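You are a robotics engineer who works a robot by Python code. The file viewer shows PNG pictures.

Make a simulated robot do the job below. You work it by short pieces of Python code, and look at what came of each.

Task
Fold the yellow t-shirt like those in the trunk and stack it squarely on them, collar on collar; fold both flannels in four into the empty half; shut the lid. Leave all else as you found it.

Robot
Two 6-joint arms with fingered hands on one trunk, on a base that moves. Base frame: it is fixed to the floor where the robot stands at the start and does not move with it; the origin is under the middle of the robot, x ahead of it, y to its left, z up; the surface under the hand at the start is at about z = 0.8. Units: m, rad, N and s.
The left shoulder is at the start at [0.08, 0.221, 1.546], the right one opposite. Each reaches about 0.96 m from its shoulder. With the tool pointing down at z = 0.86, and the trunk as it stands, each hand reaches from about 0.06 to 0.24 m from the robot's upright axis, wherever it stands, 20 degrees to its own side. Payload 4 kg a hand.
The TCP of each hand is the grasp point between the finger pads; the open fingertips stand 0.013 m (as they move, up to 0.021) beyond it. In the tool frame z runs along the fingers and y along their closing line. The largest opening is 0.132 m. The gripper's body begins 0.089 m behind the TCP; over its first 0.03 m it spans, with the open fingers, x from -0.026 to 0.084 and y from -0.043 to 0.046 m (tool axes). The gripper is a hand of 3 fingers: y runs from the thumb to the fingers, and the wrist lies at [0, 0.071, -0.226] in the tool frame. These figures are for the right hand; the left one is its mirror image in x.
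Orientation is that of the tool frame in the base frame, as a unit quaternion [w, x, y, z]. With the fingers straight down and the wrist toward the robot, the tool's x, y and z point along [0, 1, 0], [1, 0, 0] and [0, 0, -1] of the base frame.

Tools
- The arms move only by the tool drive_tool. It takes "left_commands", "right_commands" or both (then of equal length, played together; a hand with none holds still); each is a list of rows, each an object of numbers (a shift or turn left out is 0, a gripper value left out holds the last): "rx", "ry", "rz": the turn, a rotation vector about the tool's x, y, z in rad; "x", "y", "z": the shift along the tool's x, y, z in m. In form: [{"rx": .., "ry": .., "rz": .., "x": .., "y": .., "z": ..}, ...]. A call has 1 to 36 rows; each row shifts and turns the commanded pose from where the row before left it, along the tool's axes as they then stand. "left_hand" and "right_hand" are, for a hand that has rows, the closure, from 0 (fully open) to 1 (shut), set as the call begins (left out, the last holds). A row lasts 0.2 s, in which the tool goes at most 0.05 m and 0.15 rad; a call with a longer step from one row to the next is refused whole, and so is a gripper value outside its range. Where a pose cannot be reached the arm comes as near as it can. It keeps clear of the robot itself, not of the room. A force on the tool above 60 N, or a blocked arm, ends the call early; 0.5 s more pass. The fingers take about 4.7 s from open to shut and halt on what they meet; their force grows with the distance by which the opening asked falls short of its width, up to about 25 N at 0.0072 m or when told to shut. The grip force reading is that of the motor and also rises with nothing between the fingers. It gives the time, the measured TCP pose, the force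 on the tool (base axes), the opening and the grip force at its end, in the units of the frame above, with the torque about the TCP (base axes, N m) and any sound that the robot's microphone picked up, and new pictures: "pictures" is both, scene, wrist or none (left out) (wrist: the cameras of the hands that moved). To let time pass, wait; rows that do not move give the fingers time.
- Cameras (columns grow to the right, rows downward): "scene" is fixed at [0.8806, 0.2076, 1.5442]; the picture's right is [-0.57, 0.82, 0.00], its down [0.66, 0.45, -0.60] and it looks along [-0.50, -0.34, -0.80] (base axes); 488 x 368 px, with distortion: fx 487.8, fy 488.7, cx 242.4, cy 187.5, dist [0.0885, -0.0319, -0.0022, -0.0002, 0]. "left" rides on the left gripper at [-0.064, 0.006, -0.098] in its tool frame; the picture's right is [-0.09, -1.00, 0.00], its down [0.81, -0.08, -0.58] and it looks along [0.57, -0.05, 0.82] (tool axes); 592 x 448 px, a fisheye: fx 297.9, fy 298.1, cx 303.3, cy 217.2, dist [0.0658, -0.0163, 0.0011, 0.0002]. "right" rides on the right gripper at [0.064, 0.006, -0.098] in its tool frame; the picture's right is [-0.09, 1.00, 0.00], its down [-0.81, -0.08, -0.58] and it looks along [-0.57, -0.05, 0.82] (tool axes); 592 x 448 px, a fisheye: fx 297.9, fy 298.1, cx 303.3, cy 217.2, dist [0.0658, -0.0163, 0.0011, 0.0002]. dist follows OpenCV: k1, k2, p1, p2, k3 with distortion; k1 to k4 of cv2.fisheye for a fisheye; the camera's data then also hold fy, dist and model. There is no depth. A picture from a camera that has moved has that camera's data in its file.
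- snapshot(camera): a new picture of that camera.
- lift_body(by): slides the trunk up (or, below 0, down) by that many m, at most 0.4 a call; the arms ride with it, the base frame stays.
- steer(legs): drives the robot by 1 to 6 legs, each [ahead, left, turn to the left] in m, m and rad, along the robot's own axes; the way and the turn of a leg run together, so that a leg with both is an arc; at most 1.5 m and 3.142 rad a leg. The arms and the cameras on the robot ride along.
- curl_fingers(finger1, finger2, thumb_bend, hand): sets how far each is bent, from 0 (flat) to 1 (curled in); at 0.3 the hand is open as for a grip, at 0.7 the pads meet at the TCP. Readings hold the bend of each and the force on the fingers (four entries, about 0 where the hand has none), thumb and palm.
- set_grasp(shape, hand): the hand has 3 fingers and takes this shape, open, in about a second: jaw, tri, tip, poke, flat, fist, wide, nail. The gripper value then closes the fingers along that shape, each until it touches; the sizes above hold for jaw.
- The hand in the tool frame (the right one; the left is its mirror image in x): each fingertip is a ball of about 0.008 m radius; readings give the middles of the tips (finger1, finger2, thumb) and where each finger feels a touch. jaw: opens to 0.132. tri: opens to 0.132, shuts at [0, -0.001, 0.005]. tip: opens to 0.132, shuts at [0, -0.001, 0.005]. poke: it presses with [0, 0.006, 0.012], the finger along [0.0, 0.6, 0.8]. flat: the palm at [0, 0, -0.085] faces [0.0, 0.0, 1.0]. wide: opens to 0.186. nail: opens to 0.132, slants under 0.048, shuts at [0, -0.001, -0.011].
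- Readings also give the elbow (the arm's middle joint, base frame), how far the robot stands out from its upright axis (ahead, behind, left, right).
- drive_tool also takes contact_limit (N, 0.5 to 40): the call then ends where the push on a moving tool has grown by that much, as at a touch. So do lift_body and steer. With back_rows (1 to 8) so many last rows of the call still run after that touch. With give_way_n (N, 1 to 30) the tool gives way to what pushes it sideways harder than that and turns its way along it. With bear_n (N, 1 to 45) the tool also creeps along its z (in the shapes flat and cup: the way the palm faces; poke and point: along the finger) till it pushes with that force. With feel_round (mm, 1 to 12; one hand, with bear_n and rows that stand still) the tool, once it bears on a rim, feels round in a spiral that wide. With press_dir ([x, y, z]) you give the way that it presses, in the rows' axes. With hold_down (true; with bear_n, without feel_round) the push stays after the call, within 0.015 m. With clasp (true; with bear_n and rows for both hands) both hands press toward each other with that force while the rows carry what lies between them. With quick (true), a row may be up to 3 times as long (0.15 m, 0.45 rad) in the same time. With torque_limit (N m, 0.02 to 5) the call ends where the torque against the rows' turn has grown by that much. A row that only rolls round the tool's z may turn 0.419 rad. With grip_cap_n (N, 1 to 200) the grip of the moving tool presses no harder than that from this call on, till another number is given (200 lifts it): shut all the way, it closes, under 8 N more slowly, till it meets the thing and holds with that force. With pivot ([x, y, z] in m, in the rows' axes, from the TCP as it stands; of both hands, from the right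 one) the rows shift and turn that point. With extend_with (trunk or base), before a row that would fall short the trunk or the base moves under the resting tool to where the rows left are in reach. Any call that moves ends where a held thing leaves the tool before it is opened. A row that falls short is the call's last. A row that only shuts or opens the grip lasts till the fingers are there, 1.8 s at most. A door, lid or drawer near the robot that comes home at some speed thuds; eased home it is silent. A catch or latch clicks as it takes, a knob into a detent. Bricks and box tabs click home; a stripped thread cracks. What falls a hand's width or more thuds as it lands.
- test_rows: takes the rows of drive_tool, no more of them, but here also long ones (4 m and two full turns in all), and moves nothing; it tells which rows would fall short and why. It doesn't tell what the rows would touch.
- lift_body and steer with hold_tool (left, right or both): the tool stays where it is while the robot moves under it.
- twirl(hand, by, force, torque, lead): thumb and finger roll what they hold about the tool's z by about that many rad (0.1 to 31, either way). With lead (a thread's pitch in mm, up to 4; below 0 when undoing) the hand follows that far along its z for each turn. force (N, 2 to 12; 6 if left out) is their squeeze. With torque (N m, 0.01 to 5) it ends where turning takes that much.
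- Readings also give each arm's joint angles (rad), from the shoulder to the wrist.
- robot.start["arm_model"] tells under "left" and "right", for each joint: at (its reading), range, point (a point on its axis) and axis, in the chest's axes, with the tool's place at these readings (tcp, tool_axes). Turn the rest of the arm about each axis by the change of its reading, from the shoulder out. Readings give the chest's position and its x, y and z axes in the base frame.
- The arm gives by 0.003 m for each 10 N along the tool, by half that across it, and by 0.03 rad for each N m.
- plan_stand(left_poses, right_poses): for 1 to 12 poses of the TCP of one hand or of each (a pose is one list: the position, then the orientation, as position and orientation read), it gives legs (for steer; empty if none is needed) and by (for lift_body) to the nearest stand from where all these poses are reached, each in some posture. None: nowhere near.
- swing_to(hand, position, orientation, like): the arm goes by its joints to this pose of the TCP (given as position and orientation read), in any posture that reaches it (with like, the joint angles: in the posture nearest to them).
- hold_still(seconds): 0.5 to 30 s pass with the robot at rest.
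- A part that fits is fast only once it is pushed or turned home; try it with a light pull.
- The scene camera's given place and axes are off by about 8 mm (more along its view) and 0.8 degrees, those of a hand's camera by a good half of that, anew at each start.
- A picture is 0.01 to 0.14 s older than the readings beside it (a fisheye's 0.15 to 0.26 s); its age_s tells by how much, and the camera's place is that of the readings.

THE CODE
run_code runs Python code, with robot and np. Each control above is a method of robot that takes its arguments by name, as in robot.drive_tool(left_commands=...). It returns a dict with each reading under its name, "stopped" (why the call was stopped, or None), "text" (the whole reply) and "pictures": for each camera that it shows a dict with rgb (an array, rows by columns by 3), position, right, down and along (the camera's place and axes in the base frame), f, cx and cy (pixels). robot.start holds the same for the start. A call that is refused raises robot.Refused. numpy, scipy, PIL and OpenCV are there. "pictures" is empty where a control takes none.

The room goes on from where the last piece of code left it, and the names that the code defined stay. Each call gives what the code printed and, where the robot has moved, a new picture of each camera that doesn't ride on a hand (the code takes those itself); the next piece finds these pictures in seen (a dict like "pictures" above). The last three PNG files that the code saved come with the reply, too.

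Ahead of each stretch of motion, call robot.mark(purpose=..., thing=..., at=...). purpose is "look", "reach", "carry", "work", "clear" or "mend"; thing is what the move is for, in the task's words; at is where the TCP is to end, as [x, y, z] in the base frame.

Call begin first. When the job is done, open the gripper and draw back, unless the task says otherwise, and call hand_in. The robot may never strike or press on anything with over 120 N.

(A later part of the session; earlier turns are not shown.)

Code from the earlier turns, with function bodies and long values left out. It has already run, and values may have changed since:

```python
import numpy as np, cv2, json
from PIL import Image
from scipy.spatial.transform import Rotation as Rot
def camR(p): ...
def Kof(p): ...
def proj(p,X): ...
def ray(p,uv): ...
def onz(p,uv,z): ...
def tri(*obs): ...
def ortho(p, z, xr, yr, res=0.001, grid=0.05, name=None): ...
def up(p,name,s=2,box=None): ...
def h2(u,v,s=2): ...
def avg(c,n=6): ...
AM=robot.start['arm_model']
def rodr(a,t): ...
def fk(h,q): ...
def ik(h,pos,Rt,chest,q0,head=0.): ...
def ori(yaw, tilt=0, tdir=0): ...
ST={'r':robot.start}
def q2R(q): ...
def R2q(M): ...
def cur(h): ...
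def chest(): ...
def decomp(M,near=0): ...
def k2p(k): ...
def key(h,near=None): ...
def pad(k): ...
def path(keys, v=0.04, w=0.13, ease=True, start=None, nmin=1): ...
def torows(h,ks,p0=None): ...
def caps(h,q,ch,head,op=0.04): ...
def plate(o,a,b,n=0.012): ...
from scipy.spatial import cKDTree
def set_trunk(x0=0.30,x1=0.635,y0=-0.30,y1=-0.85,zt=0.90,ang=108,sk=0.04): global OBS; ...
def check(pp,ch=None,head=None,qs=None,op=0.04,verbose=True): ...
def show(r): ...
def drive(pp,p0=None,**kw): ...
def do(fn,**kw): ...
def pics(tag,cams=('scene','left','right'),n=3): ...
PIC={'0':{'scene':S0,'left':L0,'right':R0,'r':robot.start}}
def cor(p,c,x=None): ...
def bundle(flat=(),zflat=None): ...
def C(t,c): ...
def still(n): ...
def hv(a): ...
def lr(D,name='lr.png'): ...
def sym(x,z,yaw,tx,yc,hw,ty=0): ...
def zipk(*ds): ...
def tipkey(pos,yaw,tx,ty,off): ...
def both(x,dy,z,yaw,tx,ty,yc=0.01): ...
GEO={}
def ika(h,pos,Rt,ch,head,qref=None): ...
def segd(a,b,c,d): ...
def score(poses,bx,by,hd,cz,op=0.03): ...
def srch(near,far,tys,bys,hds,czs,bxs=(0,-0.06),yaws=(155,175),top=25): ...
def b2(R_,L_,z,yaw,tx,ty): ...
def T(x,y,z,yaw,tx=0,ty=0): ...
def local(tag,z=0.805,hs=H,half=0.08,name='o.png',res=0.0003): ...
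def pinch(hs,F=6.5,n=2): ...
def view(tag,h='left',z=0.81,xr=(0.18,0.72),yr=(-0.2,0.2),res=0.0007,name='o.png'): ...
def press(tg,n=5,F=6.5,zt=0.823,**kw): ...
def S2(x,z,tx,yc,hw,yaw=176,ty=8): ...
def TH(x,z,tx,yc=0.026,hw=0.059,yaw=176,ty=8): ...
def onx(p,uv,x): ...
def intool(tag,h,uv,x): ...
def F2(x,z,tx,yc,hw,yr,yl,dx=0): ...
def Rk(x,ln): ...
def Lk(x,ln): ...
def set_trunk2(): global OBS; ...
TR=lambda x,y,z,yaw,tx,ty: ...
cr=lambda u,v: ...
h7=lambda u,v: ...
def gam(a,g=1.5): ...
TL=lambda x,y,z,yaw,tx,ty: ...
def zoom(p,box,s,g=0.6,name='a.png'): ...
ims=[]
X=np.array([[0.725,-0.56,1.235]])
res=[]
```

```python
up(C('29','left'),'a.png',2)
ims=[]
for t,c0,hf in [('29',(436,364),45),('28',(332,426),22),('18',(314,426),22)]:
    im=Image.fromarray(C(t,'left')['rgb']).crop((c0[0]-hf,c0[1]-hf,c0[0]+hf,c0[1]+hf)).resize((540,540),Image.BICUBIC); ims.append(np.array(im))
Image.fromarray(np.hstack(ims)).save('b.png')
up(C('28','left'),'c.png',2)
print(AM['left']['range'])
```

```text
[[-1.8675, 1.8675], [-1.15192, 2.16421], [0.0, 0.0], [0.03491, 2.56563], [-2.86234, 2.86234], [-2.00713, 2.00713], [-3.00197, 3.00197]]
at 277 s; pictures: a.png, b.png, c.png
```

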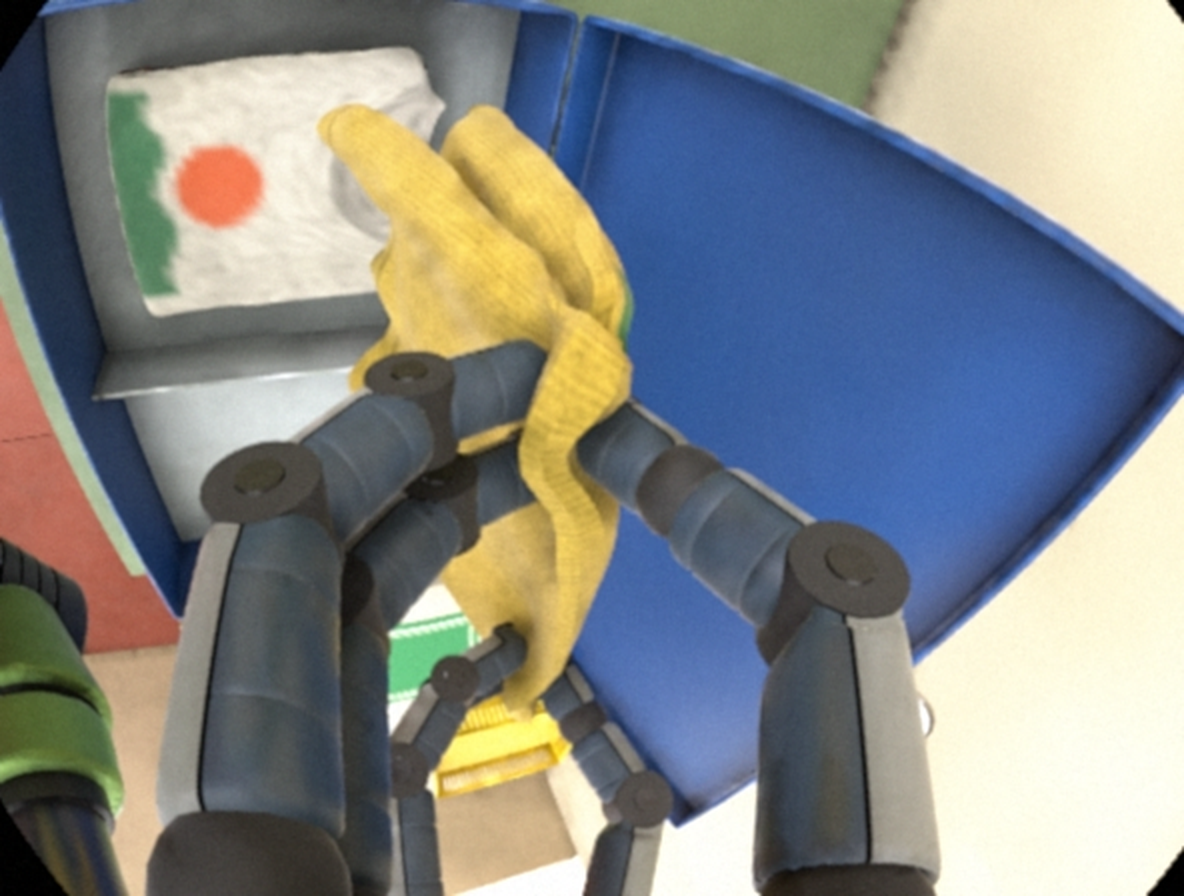

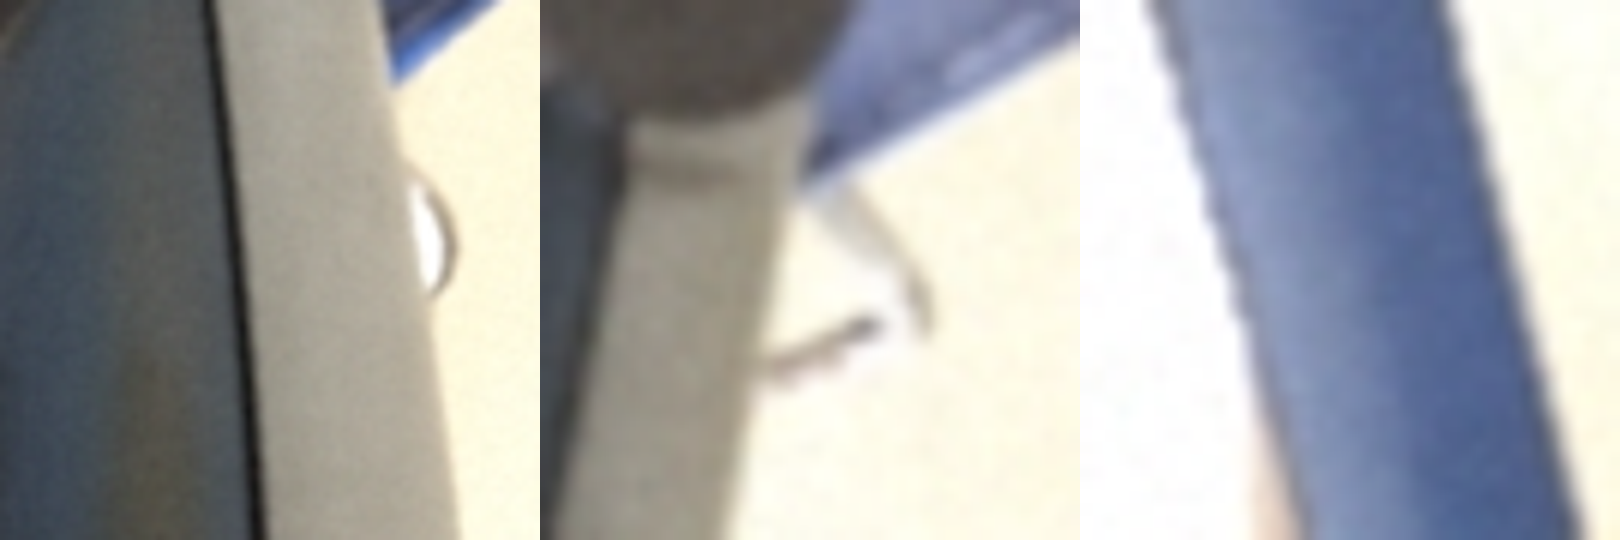

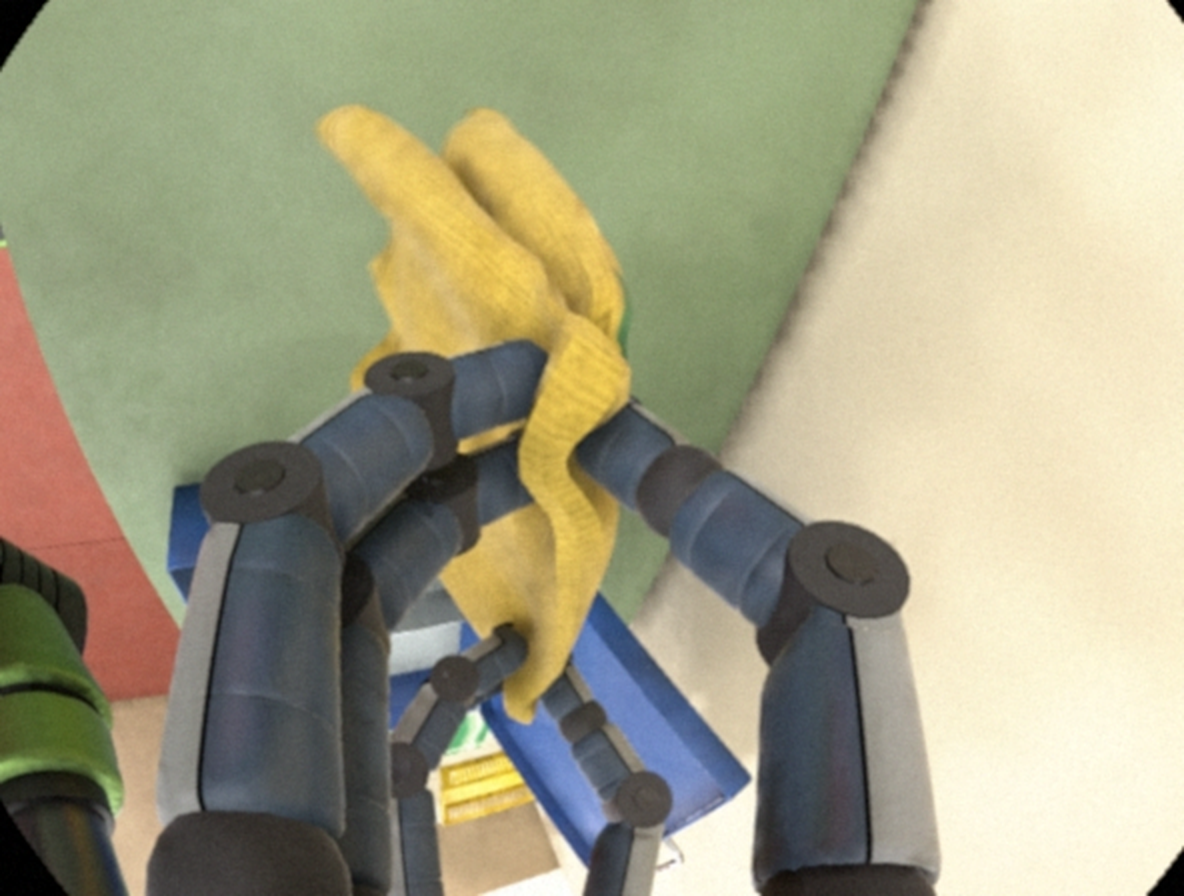

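```python
print(tri((C('29','left'),(461.0,358)),(C('28','left'),(339.3,429.7))))
for yy in [-0.48,-0.5,-0.52]:
    for t,uv in [('29',(461,358)),('28',(339.3,429.7))]:
        p=C(t,'left'); a=onz(p,uv,p['position'][2]+0.001)[0]-p['position']
        if a[1]>0: a=-a
        print(yy,t,p['position']+a*(yy-p['position'][1])/a[1])
HG=np.array([0.6245,-0.56,0.902]); al=np.radians(-1.7); EX=np.array([np.cos(al),np.sin(al),0]); EY=np.array([-np.sin(al),np.cos(al),0]); EZ=np.array([0,0,1.])
def lidpt(th_,rad=0.365,nn=0.011,yy=0):
    a=np.radians(th_); return HG+rad*(-np.cos(a)*EX+np.sin(a)*EZ)+nn*(np.sin(a)*EX+np.cos(a)*EZ)+yy*EY
ch,hd=chest(); print(ch,hd,GEO['left']['pts'][1])
for dz in [0,-0.15,-0.3]:
  for yaw in [0,180]:
    print('dz',dz,'yaw',yaw)
    for th_ in [105,90,75,60,45,30,15,0]:
        row=[]
        for tl in [-10,0,10,20,30,40,50,60,70,80,90]:
            p,M=k2p([*lidpt(th_),yaw-1.7,tl,-0.03*tl]); q,m=ika('left',p,M,ch+[0,0,dz],hd); row.append(round(m,2))
        print(th_,' '.join(f'{x:6.2f}' for x in row))
```

```text
(array([ 0.725, -0.521,  1.248]), [0.0025, 0.0025])
-0.48 29 [ 0.687 -0.48   1.245]
-0.48 28 [ 0.711 -0.48   1.25 ]
-0.5 29 [ 0.705 -0.5    1.245]
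-0.5 28 [ 0.718 -0.5    1.25 ]
-0.52 29 [ 0.724 -0.52   1.245]
-0.52 28 [ 0.725 -0.52   1.25 ]
[-0.078 -0.89   1.538] 0.005 [0.075 0.22  0.001]
dz 0 yaw 0
105  -0.14  -0.10  -0.06  -0.02  -0.06  -0.02   0.08   0.23   0.41   0.62   0.86
90  -0.05  -0.34  -0.48  -0.46  -0.39  -0.29  -0.15   0.01   0.22   0.45   0.65
75  -0.81  -0.79  -0.74  -0.67  -0.58  -0.45  -0.29  -0.10   0.13   0.37   0.39
60  -0.92  -0.89  -0.84  -0.75  -0.64  -0.49  -0.30  -0.08   0.17   0.20   0.25
45  -0.91  -0.87  -0.80  -0.69  -0.55  -0.37  -0.16   0.09   0.13   0.18   0.25
30  -0.80  -0.73  -0.63  -0.49  -0.32  -0.11   0.12   0.18   0.23   0.30   0.40
15  -0.61  -0.51  -0.38  -0.22  -0.02   0.19   0.34   0.38   0.45   0.53   0.55
0  -0.36  -0.25  -0.10   0.07   0.27   0.48   0.61   0.60   0.59   0.61   0.60
dz 0 yaw 180
105   0.05   0.04   0.05   0.07   0.10   0.17   0.31   0.68   0.99   0.27   0.02
90   0.03   0.03   0.03   0.05   0.08   0.13   0.24   0.49   0.72   0.57   0.15
75   0.04   0.03   0.04   0.06   0.09   0.16   0.30   0.41   0.48   0.58   0.24
60   0.06   0.06   0.07   0.11   0.17   0.19   0.22   0.28   0.37   0.48   0.28
45   0.11   0.13   0.17   0.13   0.12   0.15   0.21   0.30   0.41   0.54   0.32
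30   0.20   0.23   0.18   0.17   0.20   0.26   0.35   0.46   0.55   0.59   0.41
15   0.32   0.35   0.33   0.35   0.41   0.49   0.53   0.56   0.54   0.40   0.26
0   0.42   0.58   0.60   0.62   0.59   0.60   0.63   0.53   0.35   0.17  -0.05
dz -0.15 yaw 0
105  -0.14  -0.11  -0.07  -0.03  -0.25  -0.24  -0.17  -0.05   0.10   0.29   0.51
90  -0.05  -0.02  -0.66  -0.66  -0.62  -0.54  -0.44  -0.30  -0.13   0.07   0.31
75  -0.97  -0.97  -0.96  -0.92  -0.85  -0.76  -0.64  -0.48  -0.29  -0.07   0.19
60  -0.90  -0.95  -1.00  -1.03  -0.99  -0.89  -0.75  -0.57  -0.35  -0.09  -0.00
45  -0.84  -0.90  -0.96  -1.02  -1.00  -0.89  -0.72  -0.50  -0.23  -0.12  -0.09
30  -0.86  -0.92  -0.96  -0.94  -0.85  -0.69  -0.48  -0.22  -0.13  -0.09  -0.02
15  -0.89  -0.87  -0.81  -0.70  -0.54  -0.33  -0.09  -0.03   0.02   0.09   0.19
0  -0.74  -0.65  -0.53  -0.38  -0.19   0.03   0.17   0.20   0.26   0.36   0.47
dz -0.15 yaw 180
105   0.01   0.02   0.01   0.01   0.02   0.04   0.09   0.18   0.41   0.90   0.35
90   0.01  -0.00  -0.01  -0.02  -0.01   0.00   0.04   0.11   0.26   0.55   0.64
75  -0.12  -0.04  -0.04  -0.04  -0.04  -0.02   0.03   0.11   0.23   0.29   0.37
60  -0.28  -0.18  -0.05  -0.05  -0.04   0.00  -0.00   0.01   0.05   0.13   0.23
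45  -0.31  -0.19  -0.04  -0.04  -0.10  -0.12  -0.11  -0.07   0.01   0.11   0.23
30  -0.19  -0.04  -0.06  -0.12  -0.14  -0.11  -0.06   0.03   0.13   0.25   0.38
15   0.08   0.03  -0.02  -0.03  -0.01   0.05   0.14   0.24   0.37   0.50   0.52
0   0.24   0.19   0.16   0.18   0.23   0.31   0.41   0.50   0.50   0.40   0.30
dz -0.3 yaw 0
105  -0.17  -0.13  -0.10  -0.06  -0.02  -0.31  -0.30  -0.22  -0.10   0.05   0.24
90  -0.08  -0.05  -0.02  -0.71  -0.71  -0.67  -0.60  -0.50  -0.37  -0.21  -0.01
75  -0.98  -1.00  -1.02  -1.03  -1.00  -0.94  -0.85  -0.74  -0.59  -0.42  -0.20
60  -0.77  -0.82  -0.88  -0.95  -1.03  -1.12  -1.04  -0.90  -0.75  -0.55  -0.31
45  -0.62  -0.68  -0.75  -0.82  -0.91  -1.00  -1.04  -0.95  -0.77  -0.54  -0.26
30  -0.59  -0.66  -0.73  -0.81  -0.90  -1.01  -1.04  -0.87  -0.63  -0.34  -0.31
15  -0.69  -0.76  -0.84  -0.94  -1.05  -1.01  -0.81  -0.55  -0.30  -0.26  -0.20
0  -0.85  -0.90  -0.92  -0.88  -0.76  -0.57  -0.34  -0.17  -0.13  -0.06   0.03
dz -0.3 yaw 180
105  -0.04   0.02  -0.00  -0.02  -0.02  -0.02  -0.01   0.02   0.09   0.25   0.84
90  -0.00  -0.02  -0.04  -0.06  -0.07  -0.07  -0.07  -0.05  -0.00   0.09   0.33
75  -0.26  -0.20  -0.12  -0.11  -0.13  -0.13  -0.13  -0.10  -0.05   0.03   0.21
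60  -0.49  -0.41  -0.31  -0.19  -0.07  -0.07  -0.09  -0.14  -0.08  -0.06  -0.01
45  -0.62  -0.53  -0.41  -0.28  -0.11  -0.16  -0.22  -0.25  -0.24  -0.19  -0.11
30  -0.63  -0.52  -0.38  -0.21  -0.26  -0.31  -0.32  -0.29  -0.23  -0.14  -0.04
15  -0.47  -0.33  -0.20  -0.26  -0.30  -0.29  -0.24  -0.16  -0.06   0.05   0.17
0  -0.14  -0.09  -0.15  -0.17  -0.16  -0.10  -0.02   0.08   0.19   0.32   0.45
at 277 s; pictures: none, as the robot has not moved
```

```python
B0=np.array([0.724,-0.56,1.248])
k0=key('left',-92)
pp=path({'left':[[0.46,-0.635,1.08,-118,22,0],[0.53,-0.595,1.22,-152,40,0],[0.615,-0.565,1.315,-178,42,-1]]},v=0.045,w=0.135)
print(np.round(pp['left'],3))
qs,*_=check(pp,op=0.05); print(qs['left'])
print(robot.test_rows(left_commands=torows('left',pp['left']))['text'][:600])
p,M=k2p(pp['left'][-1]); print(M.T@(B0-p))
```

```text
[[   0.424   -0.661    0.974  -95.396    7.307    0.114]
 [   0.432   -0.655    1.001 -100.899   11.12     0.071]
 [   0.442   -0.648    1.031 -107.095   15.236    0.032]
 [   0.452   -0.64     1.059 -113.381   19.213    0.006]
 [   0.463   -0.633    1.088 -119.748   23.06     0.   ]
 [   0.474   -0.626    1.115 -125.971   27.134    0.   ]
 [   0.486   -0.618    1.141 -132.153   31.272    0.   ]
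 [   0.499   -0.611    1.167 -138.512   35.128    0.   ]
 [   0.514   -0.603    1.194 -145.249   38.267    0.   ]
 [   0.531   -0.594    1.222 -152.451   40.06    -0.001]
 [   0.552   -0.586    1.25  -159.834   40.95    -0.138]
 [   0.576   -0.577    1.277 -167.237   41.608   -0.443]
 [   0.6     -0.57     1.301 -173.915   41.941   -0.786]
 [   0.615   -0.565    1.315 -178.      42.      -1.   ]]
rows 14 ik {'left': (0.0406, 13.0)} margin {'left': (0.0, 6.0, 11.0)} dq 0.2 arm-arm (np.float64(0.212), 'wrist', 'wrist', 0) obst (np.float64(0.116), 'left', 't2', 0)
[ 0.163  0.361  0.     2.054 -0.003 -0.98  -3.002]
left hand would fall short: row 13, 14 (row 13: joint 6 at its end (1 is at the shoulder); short by 0.035 m and 0.14 rad; another posture of the arm reaches the last pose; with extend_with the robot looks for a place from which the rows are in reach)
left fingertips at the last pose, as now bent (base frame): [[0.602, -0.554, 1.296], [0.603, -0.578, 1.297], [0.634, -0.564, 1.326]]
[-0.005 -0.036  0.123]
at 277 s; pictures: scene
```

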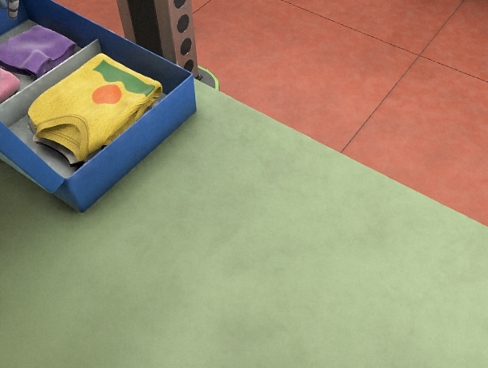

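```python
ch,hd=chest()
kpre=np.array([0.648,-0.558,1.338,178.3,40,-1.2])
p,M=k2p(kpre); q1,m=ika('left',p,M,ch,hd); print(q1,m,M.T@(B0-p))
q0=np.array(ST['r']['left_joint angles'])
Rc=rodr([0,0,1],hd)
for s in np.linspace(0,1,11):
    q=q0+(q1-q0)*s; pt,Mt,pts=fk('left',q); cs=caps('left',q,ch,hd,0.03)
    d=min((OBS.query(a[1]+(a[2]-a[1])*np.linspace(0,1,10)[:,None])[0].min()-a[3],a[0]) for a in cs)
    print(round(s,1),np.round(Rc@pt+ch,3),np.round(Rc@Mt[:,2],2),round(d[0],3),d[1])
# base-step alternative
for by in [-0.70,-0.64]:
  for h,yaw in [('left',-181.7),('right',178.3)]:
    print(by,h)
    for th_,tl in [(105,25),(90,32),(75,40),(60,48),(45,55),(30,60),(15,65),(0,68)]:
        p,M=k2p([*lidpt(th_,0.36),yaw,tl,-0.03*tl]); c=ch.copy(); c[1]=by; q,m=ika(h,p,M,c,hd); print('  ',th_,None if q is None else np.round(q,2),round(m,2))
```

```text
[ 0.248  0.509  0.     1.92   0.319 -1.066  2.933] 0.06917776549084786 [-0.    -0.     0.118]
0.0 [ 0.418 -0.666  0.957] [ 0.09  0.   -1.  ] 0.112 t2
0.1 [ 0.497 -0.671  0.994] [ 0.46 -0.07 -0.89] 0.136 f2
0.2 [ 0.564 -0.657  1.051] [ 0.75 -0.02 -0.67] 0.093 f2
0.3 [ 0.609 -0.627  1.113] [ 0.89  0.14 -0.42] 0.068 f2
0.4 [ 0.631 -0.586  1.17 ] [ 0.9   0.36 -0.25] 0.061 f2
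0.5 [ 0.636 -0.545  1.213] [ 0.79  0.57 -0.19] 0.06 f2
0.6 [ 0.631 -0.514  1.239] [ 0.65  0.71 -0.28] 0.062 t2
0.7 [ 0.626 -0.5    1.253] [ 0.54  0.71 -0.46] 0.065 t2
0.8 [ 0.628 -0.505  1.267] [ 0.5   0.57 -0.65] 0.071 t2
0.9 [ 0.637 -0.527  1.292] [ 0.55  0.31 -0.78] 0.089 t2
1.0 [ 0.648 -0.558  1.338] [ 0.64 -0.02 -0.77] 0.114 f2
-0.7 left
   105 [-0.14  0.69  0.    1.43 -0.12 -1.   -3.03] -0.03
   90 [-0.17  0.42  0.    1.89 -0.14 -1.06 -3.03] -0.03
   75 [-0.21  0.11  0.    2.22 -0.21 -0.95 -2.99] 0.02
   60 [-0.28 -0.25  0.    2.39 -0.42 -0.65 -2.79] 0.18
   45 [-0.41 -0.58  0.    2.35 -1.29 -0.39 -1.9 ] 0.22
   30 [-0.62 -0.73  0.    2.14 -2.07 -0.66 -1.08] 0.42
   15 [-0.91 -0.69  0.    1.79 -2.17 -1.12 -0.86] 0.46
   0 [-1.08 -0.52  0.    1.33 -2.16 -1.44 -0.69] 0.57
-0.7 right
   105 [-0.56  1.    0.    0.83 -0.7  -0.91 -2.38] 0.47
   90 [-0.67  0.7   0.    1.39 -0.77 -1.08 -2.45] 0.55
   75 [-0.81  0.46  0.    1.7  -0.97 -1.11 -2.37] 0.63
   60 [-0.99  0.24  0.    1.84 -1.25 -1.12 -2.16] 0.73
   45 [-1.17  0.08  0.    1.8  -1.54 -1.2  -1.87] 0.69
   30 [-1.33  0.01  0.    1.6  -1.74 -1.36 -1.58] 0.54
   15 [-1.44  0.06  0.    1.23 -1.85 -1.55 -1.28] 0.43
   0 [-1.48  0.34  0.    0.45 -1.83 -1.75 -0.81] 0.09
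-0.64 left
   105 [-0.24  0.72  0.    1.38 -0.23 -0.99 -2.93] 0.08
   90 [-0.29  0.45  0.    1.84 -0.28 -1.06 -2.92] 0.08
   75 [-0.37  0.15  0.    2.17 -0.4  -0.97 -2.85] 0.16
   60 [-0.49 -0.19  0.    2.33 -0.71 -0.75 -2.56] 0.23
   45 [-0.68 -0.48  0.    2.3  -1.39 -0.66 -1.86] 0.27
   30 [-0.94 -0.61  0.    2.1  -1.85 -0.94 -1.33] 0.47
   15 [-1.19 -0.57  0.    1.75 -1.98 -1.3  -1.07] 0.58
   0 [-1.31 -0.41  0.    1.28 -2.   -1.55 -0.83] 0.46
-0.64 right
   105 [-0.48  0.88  0.    1.06 -0.58 -0.96 -2.54] 0.46
   90 [-0.58  0.61  0.    1.55 -0.67 -1.09 -2.57] 0.43
   75 [-0.73  0.36  0.    1.86 -0.87 -1.09 -2.48] 0.53
   60 [-0.91  0.12  0.    2.   -1.17 -1.07 -2.23] 0.57
   45 [-1.11 -0.06  0.    1.96 -1.51 -1.14 -1.89] 0.61
   30 [-1.29 -0.14  0.    1.76 -1.73 -1.32 -1.58] 0.58
   15 [-1.42 -0.1   0.    1.41 -1.85 -1.53 -1.29] 0.45
   0 [-1.47  0.08  0.    0.84 -1.86 -1.7  -0.93] 0.3
at 277 s; pictures: none, as the robot has not moved
```

```python
for prof in [[(105,40),(90,47),(75,55),(60,61),(45,65),(30,67),(15,68),(0,68)],[(105,40),(90,44),(75,47),(60,50),(45,53),(30,56),(15,58),(0,60)]]:
    for th_,tl in prof:
        p,M=k2p([*lidpt(th_,0.355),178.3,tl,-0.03*tl]); q,m=ika('left',p,M,ch,hd); pt,Mt,pts=fk('left',q); print('  ',th_,tl,np.round(q,2),round(m,2),'wrist',np.round(Rc@pts[5]+ch,2),'elbow',np.round(Rc@pts[3]+ch,2))
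kpre=np.array([0.63,-0.558,1.345,178.3,44,-1.3])
p,M=k2p(kpre); q1,m=ika('left',p,M,ch,hd); print(q1,m,M.T@(B0-p))
for s in np.linspace(0,1,11):
    q=q0+(q1-q0)*s; pt,Mt,pts=fk('left',q); cs=caps('left',q,ch,hd,0.03)
    d=min((OBS.query(a[1]+(a[2]-a[1])*np.linspace(0,1,10)[:,None])[0].min()-a[3],a[0]) for a in cs)
    print(round(s,1),np.round(Rc@pt+ch,3),np.round(Rc@Mt[:,2],2),round(d[0],3),d[1])
```

```text
105 40 [ 0.2   0.54  0.    1.53  0.36 -0.72  2.82] 0.18 wrist [ 0.53 -0.56  1.37] elbow [ 0.22 -0.62  1.24]
   90 47 [ 0.26  0.28  0.    1.91  0.45 -0.73  2.78] 0.22 wrist [ 0.42 -0.55  1.36] elbow [ 0.13 -0.63  1.19]
   75 55 [ 0.35 -0.01  0.    2.15  0.71 -0.61  2.56] 0.41 wrist [ 0.32 -0.55  1.32] elbow [ 0.03 -0.66  1.16]
   60 61 [ 0.48 -0.29  0.    2.25  1.28 -0.53  2.01] 0.32 wrist [ 0.23 -0.55  1.26] elbow [-0.07 -0.7   1.17]
   45 65 [ 0.68 -0.51  0.    2.19  1.84 -0.72  1.43] 0.38 wrist [ 0.15 -0.55  1.19] elbow [-0.12 -0.76  1.19]
   30 67 [ 0.93 -0.59  0.    1.99  2.02 -1.06  1.19] 0.56 wrist [ 0.09 -0.55  1.11] elbow [-0.11 -0.81  1.21]
   15 68 [ 1.16 -0.54  0.    1.69  2.01 -1.38  1.05] 0.61 wrist [ 0.05 -0.54  1.02] elbow [-0.07 -0.82  1.2 ]
   0 68 [ 1.27 -0.4   0.    1.28  1.98 -1.57  0.84] 0.44 wrist [ 0.04 -0.54  0.93] elbow [-0.04 -0.77  1.18]
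   105 40 [ 0.2   0.54  0.    1.53  0.36 -0.72  2.82] 0.18 wrist [ 0.53 -0.56  1.37] elbow [ 0.22 -0.62  1.24]
   90 44 [ 0.25  0.31  0.    1.9   0.41 -0.8   2.82] 0.18 wrist [ 0.43 -0.55  1.37] elbow [ 0.14 -0.63  1.19]
   75 47 [ 0.33  0.06  0.    2.17  0.53 -0.8   2.74] 0.27 wrist [ 0.33 -0.55  1.35] elbow [ 0.06 -0.65  1.17]
   60 50 [ 0.46 -0.22  0.    2.32  0.81 -0.71  2.47] 0.25 wrist [ 0.24 -0.55  1.31] elbow [-0.04 -0.69  1.16]
   45 53 [ 0.64 -0.47  0.    2.31  1.33 -0.7   1.92] 0.26 wrist [ 0.16 -0.55  1.24] elbow [-0.11 -0.75  1.19]
   30 56 [ 0.89 -0.6   0.    2.13  1.73 -0.93  1.44] 0.43 wrist [ 0.1  -0.55  1.16] elbow [-0.12 -0.81  1.21]
   15 58 [ 1.12 -0.59  0.    1.84  1.84 -1.22  1.18] 0.57 wrist [ 0.06 -0.54  1.06] elbow [-0.08 -0.83  1.2 ]
   0 60 [ 1.23 -0.46  0.    1.44  1.88 -1.42  0.93] 0.59 wrist [ 0.04 -0.54  0.96] elbow [-0.05 -0.79  1.19]
[ 0.263  0.446  0.     2.007  0.348 -1.023  2.922] 0.0798621879700585 [-0.001 -0.     0.135]
0.0 [ 0.418 -0.666  0.957] [ 0.09  0.   -1.  ] 0.112 t2
0.1 [ 0.496 -0.671  0.995] [ 0.46 -0.07 -0.88] 0.138 f2
0.2 [ 0.561 -0.657  1.052] [ 0.75 -0.02 -0.66] 0.096 f2
0.3 [ 0.604 -0.626  1.116] [ 0.9   0.14 -0.41] 0.074 f2
0.4 [ 0.625 -0.585  1.174] [ 0.91  0.36 -0.23] 0.066 f2
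0.5 [ 0.627 -0.544  1.217] [ 0.8   0.57 -0.17] 0.07 f2
0.6 [ 0.62  -0.513  1.244] [ 0.67  0.7  -0.26] 0.072 t2
0.7 [ 0.614 -0.499  1.258] [ 0.56  0.7  -0.43] 0.078 t2
0.8 [ 0.615 -0.504  1.273] [ 0.54  0.56 -0.63] 0.086 t2
0.9 [ 0.622 -0.527  1.299] [ 0.59  0.3  -0.74] 0.104 t2
1.0 [ 0.63  -0.558  1.345] [ 0.69 -0.02 -0.72] 0.129 f2
at 277 s; pictures: none, as the robot has not moved
```

```python
ths=np.array([105,90,75,60,45,30,15,0])
def evalstand(h,bx,by,cz,t0,t1,head=0.005,pre=True):
    c=np.array([bx,by,cz]); Rc=rodr([0,0,1],head); mm=9; dd=9; Q=[]
    ks=[]
    a=np.radians(t0)
    if pre: ks.append([*(lidpt(105,0.36)-0.08*np.array([np.sin(a),0,-np.cos(a)])),178.3,t0,-0.03*t0])
    for th_ in ths:
        tl=t0+(t1-t0)*min(1,(105-th_)/90); ks.append([*lidpt(th_,0.353),178.3,tl,-0.03*tl])
    for k in ks:
        p,M=k2p(k); q,m=ika(h,p,M,c,head)
        if q is None: return None
        mm=min(mm,m); Q.append(q); pt,Mt,pts=fk(h,q)
        S=pts[3]+(pts[5]-pts[3])*np.linspace(0,1,6)[:,None]
        dd=min(dd,np.hypot(S[:,0],S[:,1]).min())
    Q=np.array(Q); return mm,dd,np.abs(np.diff(Q,axis=0)).max(),Q
out=[]
for h in ['left','right']:
  for bx in np.arange(-0.32,-0.07,0.04):
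    for by in np.arange(-0.93,-0.3,0.04):
      for cz in [1.538,1.58]:
        for t0,t1 in [(25,55),(35,50),(35,65),(45,65)]:
            e=evalstand(h,bx,by,cz,t0,t1)
            if e and e[0]>0.1 and e[1]>0.2 and e[2]<1.0: out.append((round(np.hypot(bx+0.078,by+0.89),2),h,round(bx,2),round(by,2),cz,t0,t1,round(e[0],2),round(e[1],2),round(e[2],2),round(e[3][0,6],2)))
out.sort()
for h in ['left','right']:
    for sg in [1,-1]:
        print(h,sg)
        for o in [o for o in out if o[1]==h and np.sign(o[-1])==sg][:14]: print([float(x) if not isinstance(x,str) else x for x in o])
```

```text
left 1
left -1
[0.25, 'left', -0.16, -0.65, 1.538, 45.0, 65.0, 0.13, 0.21, 0.68, -2.87]
[0.25, 'left', -0.16, -0.65, 1.58, 45.0, 65.0, 0.18, 0.21, 0.73, -2.82]
[0.27, 'left', -0.2, -0.65, 1.538, 45.0, 65.0, 0.15, 0.23, 0.78, -2.85]
[0.27, 'left', -0.2, -0.65, 1.58, 35.0, 50.0, 0.12, 0.23, 0.7, -2.89]
[0.27, 'left', -0.2, -0.65, 1.58, 35.0, 65.0, 0.12, 0.22, 0.83, -2.89]
[0.27, 'left', -0.2, -0.65, 1.58, 45.0, 65.0, 0.22, 0.22, 0.73, -2.79]
[0.29, 'left', -0.16, -0.61, 1.538, 25.0, 55.0, 0.11, 0.2, 0.62, -2.9]
[0.29, 'left', -0.16, -0.61, 1.538, 35.0, 50.0, 0.14, 0.21, 0.52, -2.86]
[0.29, 'left', -0.16, -0.61, 1.58, 25.0, 55.0, 0.13, 0.2, 0.66, -2.87]
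[0.29, 'left', -0.16, -0.61, 1.58, 35.0, 50.0, 0.18, 0.21, 0.55, -2.82]
[0.31, 'left', -0.2, -0.61, 1.538, 35.0, 50.0, 0.17, 0.22, 0.68, -2.83]
[0.31, 'left', -0.2, -0.61, 1.538, 35.0, 65.0, 0.17, 0.21, 0.71, -2.83]
[0.31, 'left', -0.2, -0.61, 1.538, 45.0, 65.0, 0.26, 0.21, 0.6, -2.74]
[0.31, 'left', -0.2, -0.61, 1.58, 35.0, 50.0, 0.13, 0.22, 0.78, -2.79]
right 1
right -1
[0.38, 'right', -0.2, -0.53, 1.538, 35.0, 50.0, 0.23, 0.2, 0.71, -2.71]
[0.41, 'right', -0.16, -0.49, 1.538, 35.0, 50.0, 0.17, 0.2, 0.5, -2.83]
[0.41, 'right', -0.16, -0.49, 1.58, 35.0, 50.0, 0.22, 0.2, 0.52, -2.79]
[0.42, 'right', -0.2, -0.49, 1.538, 35.0, 50.0, 0.21, 0.22, 0.64, -2.79]
[0.42, 'right', -0.2, -0.49, 1.538, 35.0, 65.0, 0.21, 0.21, 0.66, -2.79]
[0.42, 'right', -0.2, -0.49, 1.538, 45.0, 65.0, 0.31, 0.21, 0.57, -2.7]
[0.42, 'right', -0.2, -0.49, 1.58, 35.0, 50.0, 0.22, 0.21, 0.71, -2.75]
[0.42, 'right', -0.2, -0.49, 1.58, 35.0, 65.0, 0.22, 0.21, 0.73, -2.75]
[0.42, 'right', -0.2, -0.49, 1.58, 45.0, 65.0, 0.35, 0.21, 0.62, -2.61]
[0.45, 'right', -0.16, -0.45, 1.538, 45.0, 65.0, 0.17, 0.21, 0.58, -2.83]
[0.45, 'right', -0.16, -0.45, 1.58, 35.0, 50.0, 0.13, 0.22, 0.59, -2.87]
[0.45, 'right', -0.16, -0.45, 1.58, 35.0, 65.0, 0.13, 0.21, 0.65, -2.87]
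[0.45, 'right', -0.16, -0.45, 1.58, 45.0, 65.0, 0.23, 0.21, 0.62, -2.77]
[0.46, 'right', -0.2, -0.45, 1.538, 35.0, 50.0, 0.12, 0.23, 0.61, -2.88]
at 277 s; pictures: none, as the robot has not moved
```

```python
for bx in [-0.18,-0.2,-0.22,-0.24]:
    for by in [-0.62,-0.59,-0.56,-0.53]:
        row=[]
        for t0,t1 in [(35,55),(40,60),(45,65)]:
            e=evalstand('left',bx,by,1.538,t0,t1)
            row.append(None if e is None else (round(float(e[0]),2),round(float(e[1]),2),round(float(e[2]),2)))
        print(bx,by,row)
e=evalstand('left',-0.2,-0.58,1.538,40,60); print(np.round(e[3],2))
ortho(C('z6','scene'),0.0,(-0.8,0.3),(-1.3,0.1),0.002,0.1,'o.png');
poses=[]
for th_,tl in [(105,40),(90,43),(75,47),(60,50),(45,53),(30,57),(15,60),(0,60)]:
    p,M=k2p([*lidpt(th_,0.353),178.3,tl,-0.03*tl]); q=Rot.from_matrix(M).as_quat(); poses.append([*map(float,p),float(q[3]),*map(float,q[:3])])
print(robot.plan_stand(left_poses=poses)['text'])
```

```text
-0.18 -0.62 [(0.13, 0.21, 0.61), (0.17, 0.21, 0.65), (0.22, 0.21, 0.6)]
-0.18 -0.59 [(0.2, 0.2, 0.6), (0.24, 0.2, 0.57), (0.3, 0.2, 0.54)]
-0.18 -0.56 [(0.26, 0.19, 0.64), (0.31, 0.19, 0.6), (0.38, 0.19, 0.57)]
-0.18 -0.53 [(0.22, 0.18, 0.71), (0.32, 0.18, 0.65), (0.37, 0.18, 0.61)]
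-0.2 -0.62 [(0.15, 0.22, 0.67), (0.18, 0.22, 0.67), (0.24, 0.22, 0.63)]
-0.2 -0.59 [(0.22, 0.21, 0.73), (0.26, 0.21, 0.66), (0.32, 0.21, 0.62)]
-0.2 -0.56 [(0.06, 0.2, 0.84), (0.2, 0.2, 0.73), (0.27, 0.2, 0.67)]
-0.2 -0.53 [None, (-0.03, 0.19, 0.9), (0.11, 0.19, 0.77)]
-0.22 -0.62 [(-0.06, 0.22, 0.95), (0.15, 0.22, 0.77), (0.24, 0.22, 0.71)]
-0.22 -0.59 [None, (-0.04, 0.21, 0.92), (0.11, 0.21, 0.81)]
-0.22 -0.56 [None, None, None]
-0.22 -0.53 [None, None, None]
-0.24 -0.62 [None, None, None]
-0.24 -0.59 [None, None, None]
-0.24 -0.56 [None, None, None]
-0.24 -0.53 [None, None, None]
[[-0.32  0.86  0.    1.15 -0.46 -0.67 -2.72]
 [-0.3   1.01  0.    0.65 -0.78 -0.37 -2.35]
 [-0.34  0.66  0.    1.33 -0.55 -0.61 -2.64]
 [-0.4   0.4   0.    1.7  -0.6  -0.69 -2.63]
 [-0.48  0.15  0.    1.92 -0.79 -0.66 -2.47]
 [-0.58 -0.09  0.    1.99 -1.17 -0.6  -2.08]
 [-0.7  -0.25  0.    1.89 -1.66 -0.66 -1.54]
 [-0.79 -0.28  0.    1.63 -2.02 -0.85 -1.1 ]
 [-0.84 -0.19  0.    1.25 -2.17 -1.03 -0.82]]
legs: [[0.0, -0.075, 0.0]]
by: -0.1
at 277 s; pictures: scene, o.png
```

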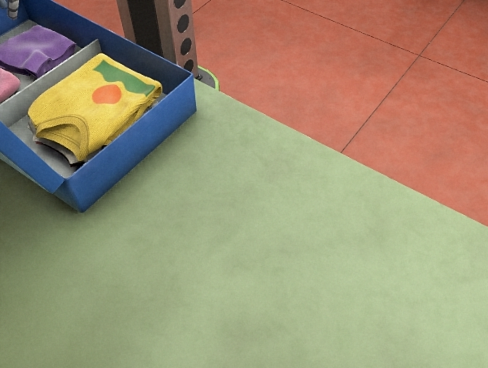

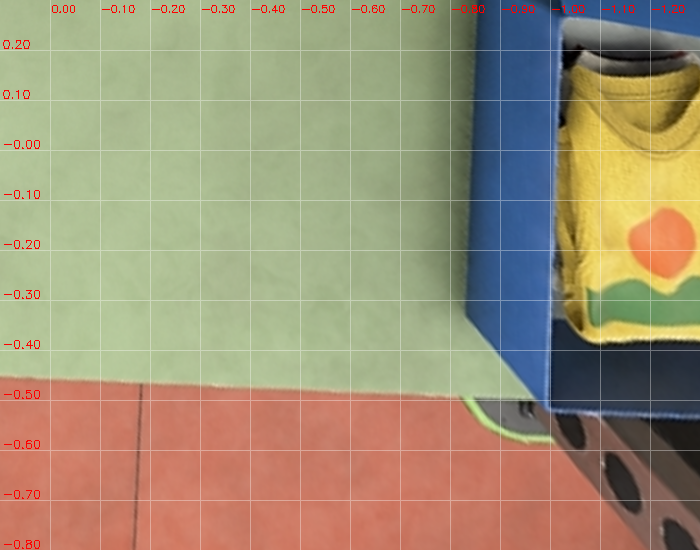

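```python
robot.mark(purpose='reach',thing='lid of the trunk',at=[0.32,-0.365,0.958])
r=do('steer',legs=[[-0.10,0.30,0.0]])
pics('z7',['scene','left','right'],4)
up(C('z7','left'),'l.png',2); up(C('z7','right'),'r.png',2)
```

```text
left [  0.316  -0.361   0.958 -91.835   4.93    0.036] F [0.2, 1.0, 0.3] w 0.0266 g 0.0
right [ 0.288 -0.846  1.005 98.613  4.102  2.034] F [-0.4, -0.1, 0.0] w 0.023 g 0.1
t 279.9 stopped None base [-0.1816, -0.5862, 0.008] chest [-0.1805, -0.5876, 1.5411] {}
at 280 s; pictures: scene, l.png, r.png
```

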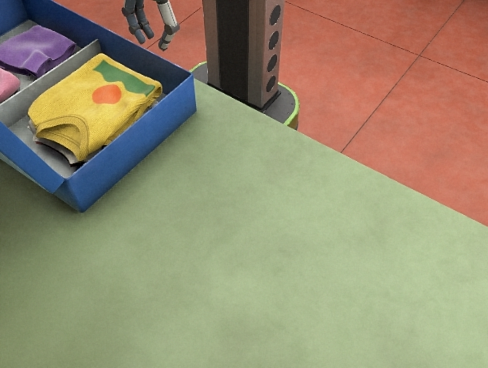

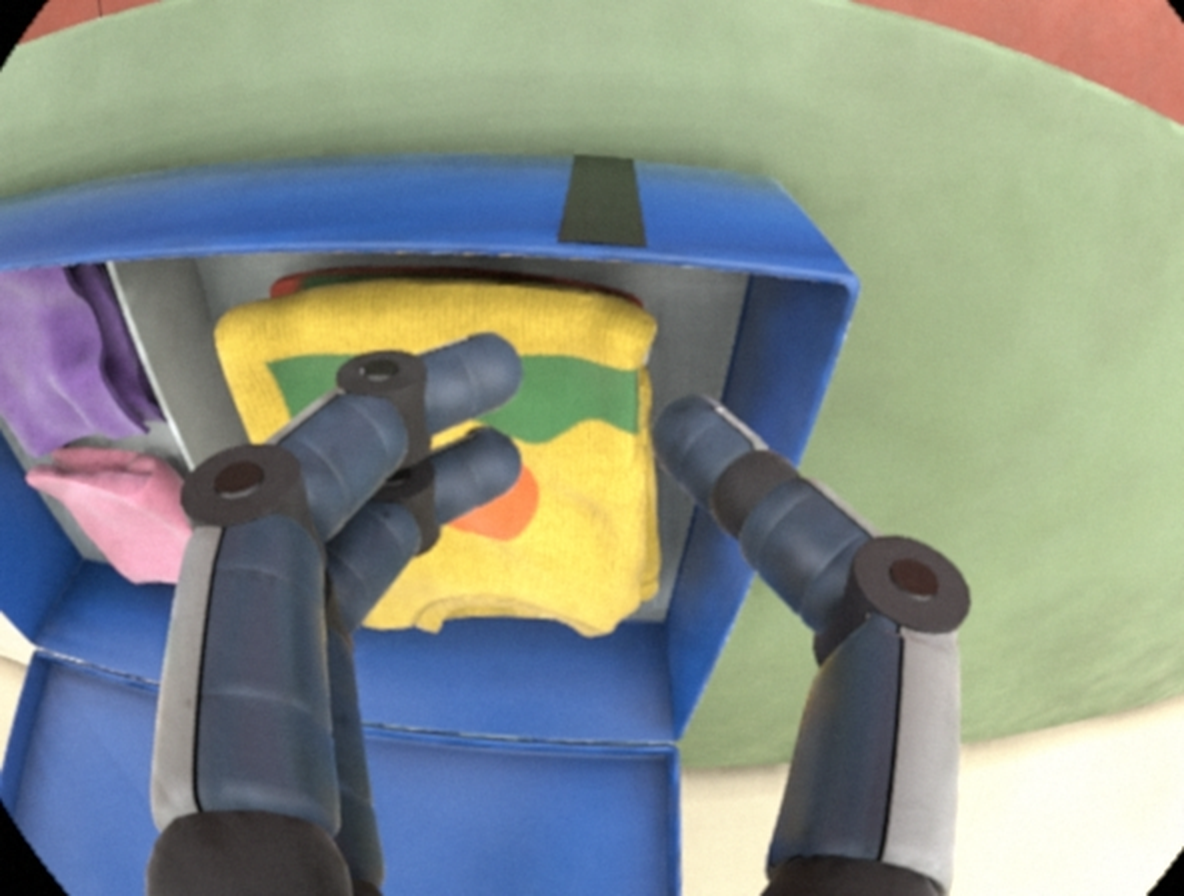

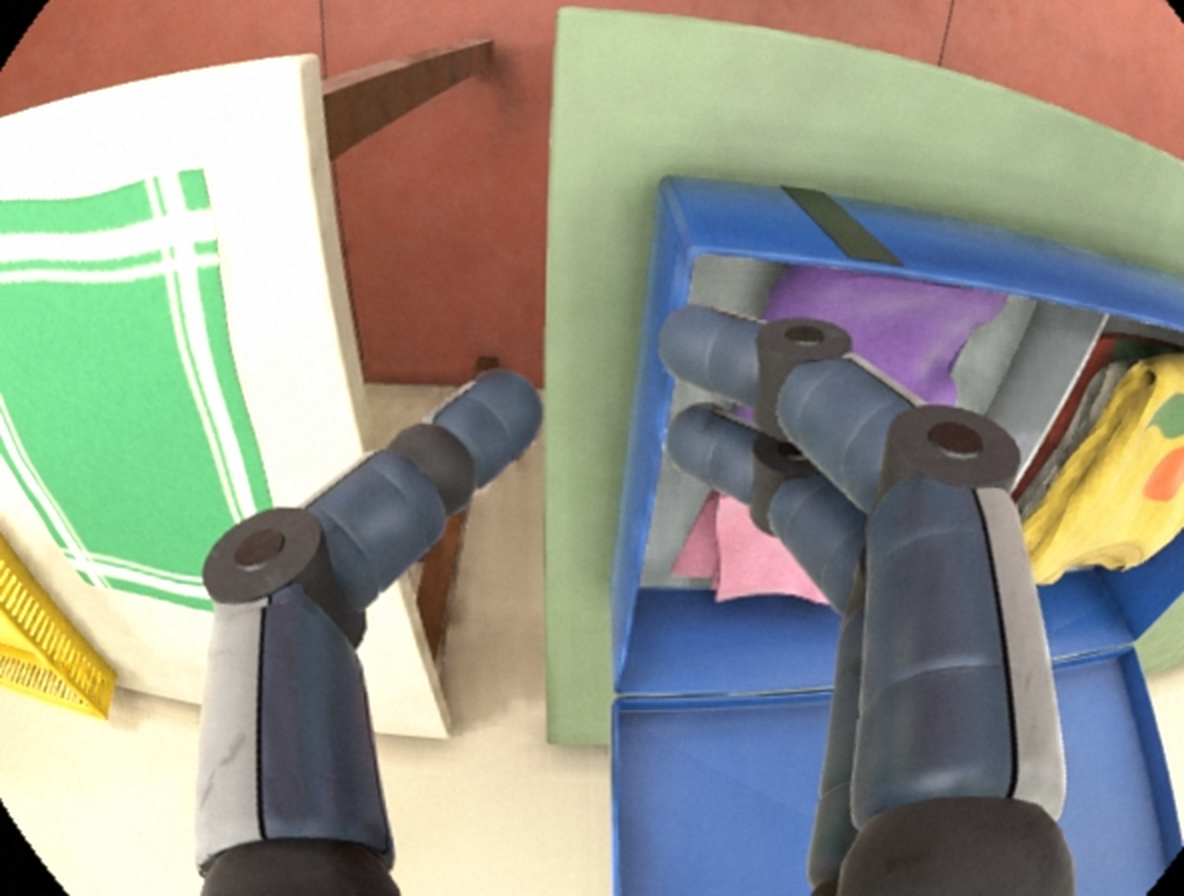

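```python
L,R_=C('z7','left'),C('z7','right')
print('hingeL',tri((L,(340,371)),(R_,(567.5,323))))
print('hingeR',tri((L,(17.5,325)),(R_,(307.5,348.5))))
print(onz(L,(340,371),0.902),onz(R_,(567.5,323),0.902),onz(L,(17.5,325),0.902),onz(R_,(307.5,348.5),0.902))
print('frontL',onz(L,(429,139),0.902),'frontR',onz(R_,(342,122),0.902))
print('pink top',tri((L,(66.5,291)),(R_,(359,300))),'pink bottom',onz(R_,(336.5,286.5),0.815))
zoom(L,(0,120,130,300),6,0.8,'a.png'); zoom(R_,(320,120,540,320),5,0.8,'b.png')
```

```text
hingeL (array([ 0.631, -0.286,  0.904]), [0.0017, 0.0017])
hingeR (array([ 0.626, -0.817,  0.901]), [0.0009, 0.0009])
[[ 0.633 -0.286  0.902]] [[ 0.641 -0.274  0.902]] [[ 0.627 -0.817  0.902]] [[ 0.622 -0.817  0.902]]
frontL [[ 0.301 -0.284  0.902]] frontR [[ 0.29  -0.814  0.902]]
pink top (array([ 0.61 , -0.732,  0.825]), [0.0008, 0.0008]) pink bottom [[ 0.585 -0.771  0.815]]
at 280 s; pictures: a.png, b.png
```

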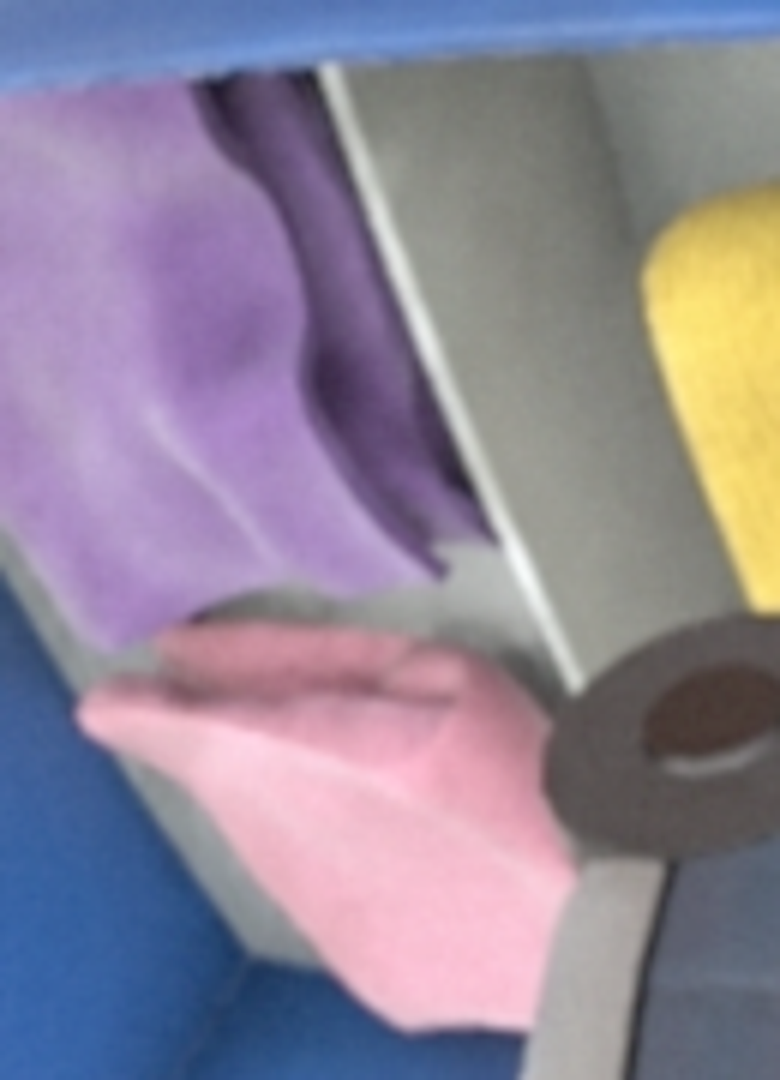

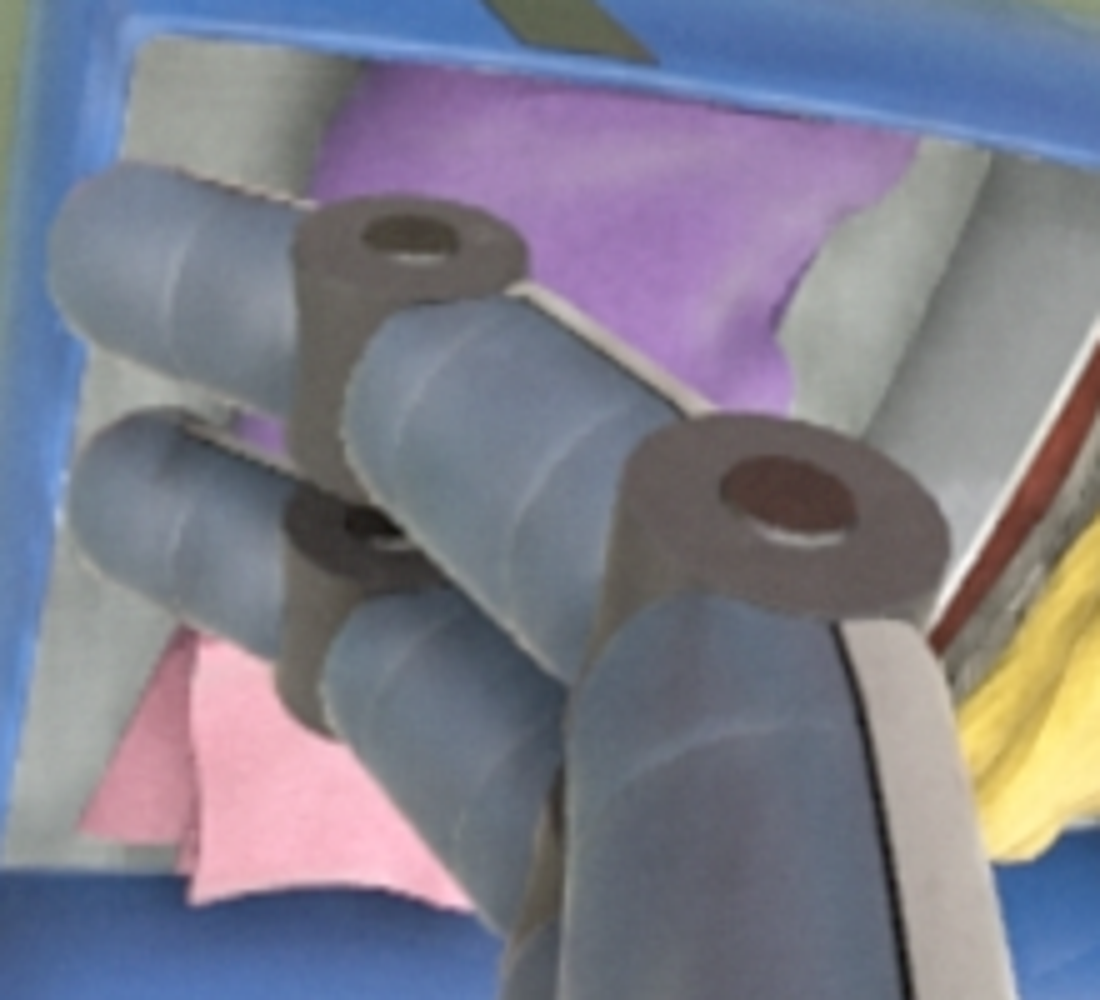

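```python
HG=np.array([0.6285,-0.5515,0.902]); al=np.radians(-1.0); EX=np.array([np.cos(al),np.sin(al),0]); EY=np.array([-np.sin(al),np.cos(al),0])
def set_trunk3(an_=105):
    global OBS
    ex,ey,ez=EX,EY,EZ; d=0.333; w=0.53; hh=0.102; o=HG+ey*w/2-ez*hh; an=np.radians(an_); u=(-np.cos(an)*ex+np.sin(an)*ez)*d; nn=(np.sin(an)*ex+np.cos(an)*ez)*0.022; hg=o+ez*hh
    Pp=[plate(o,-ex*d,ez*hh,0.006),plate(o-ey*w,-ex*d,ez*hh,0.006),plate(o,-ey*w,ez*hh,0.006),plate(o-ex*d,-ey*w,ez*hh,0.006),
        plate(hg,u,nn),plate(hg-ey*w,u,nn),plate(hg+u,-ey*w,nn),plate(hg+nn,-ey*w,u)]
    OBS=cKDTree(np.vstack(Pp))
set_trunk3()
B0=lidpt(105,0.36); print(B0)
a=np.radians(42); zt=np.array([np.sin(a),0,-np.cos(a)]); pre=B0-0.085*zt; print(pre)
kr=key('right',98)
pp=path({'left':[[0.39,-0.41,1.08,-118,20,-1],[0.52,-0.50,1.245,-157,38,-1],[*pre,-181,42,-0.7]],
         'right':[[0.265,-0.875,1.03,98,4,2],[0.225,-0.92,1.06,98,4,2],[0.2,-0.945,1.07,98,4,2]]},v=0.045,w=0.135)
qs,*_=check(pp,op=0.05); print(qs)
print(robot.test_rows(left_commands=torows('left',pp['left']),right_commands=torows('right',pp['right']))['text'][:700])
```

```text
[ 0.732 -0.553  1.247]
[ 0.675 -0.553  1.31 ]
rows 15 ik {'left': (0.0, 14.0), 'right': (0.0, 14.0)} margin {'left': (0.26, 6.0, 14.0), 'right': (0.28, 5.0, 7.0)} dq 0.15 arm-arm (np.float64(0.198), 'wrist', 'wrist', 4) obst (np.float64(0.06), 'left', 'f2', 0)
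{'left': array([-0.314,  0.774,  0.   ,  1.299, -0.452, -0.703, -2.745]), 'right': array([ 0.27 , -0.18 ,  0.   ,  2.258, -0.59 , -1.693, -2.138])}
every row is in reach
left fingertips at the last pose, as now bent (base frame): [[0.663, -0.541, 1.293], [0.662, -0.564, 1.293], [0.694, -0.553, 1.322]]
right fingertips at the last pose, as now bent (base frame): [[0.185, -0.927, 1.065], [0.208, -0.924, 1.066], [0.202, -0.966, 1.066]]
at 280 s; pictures: scene
```

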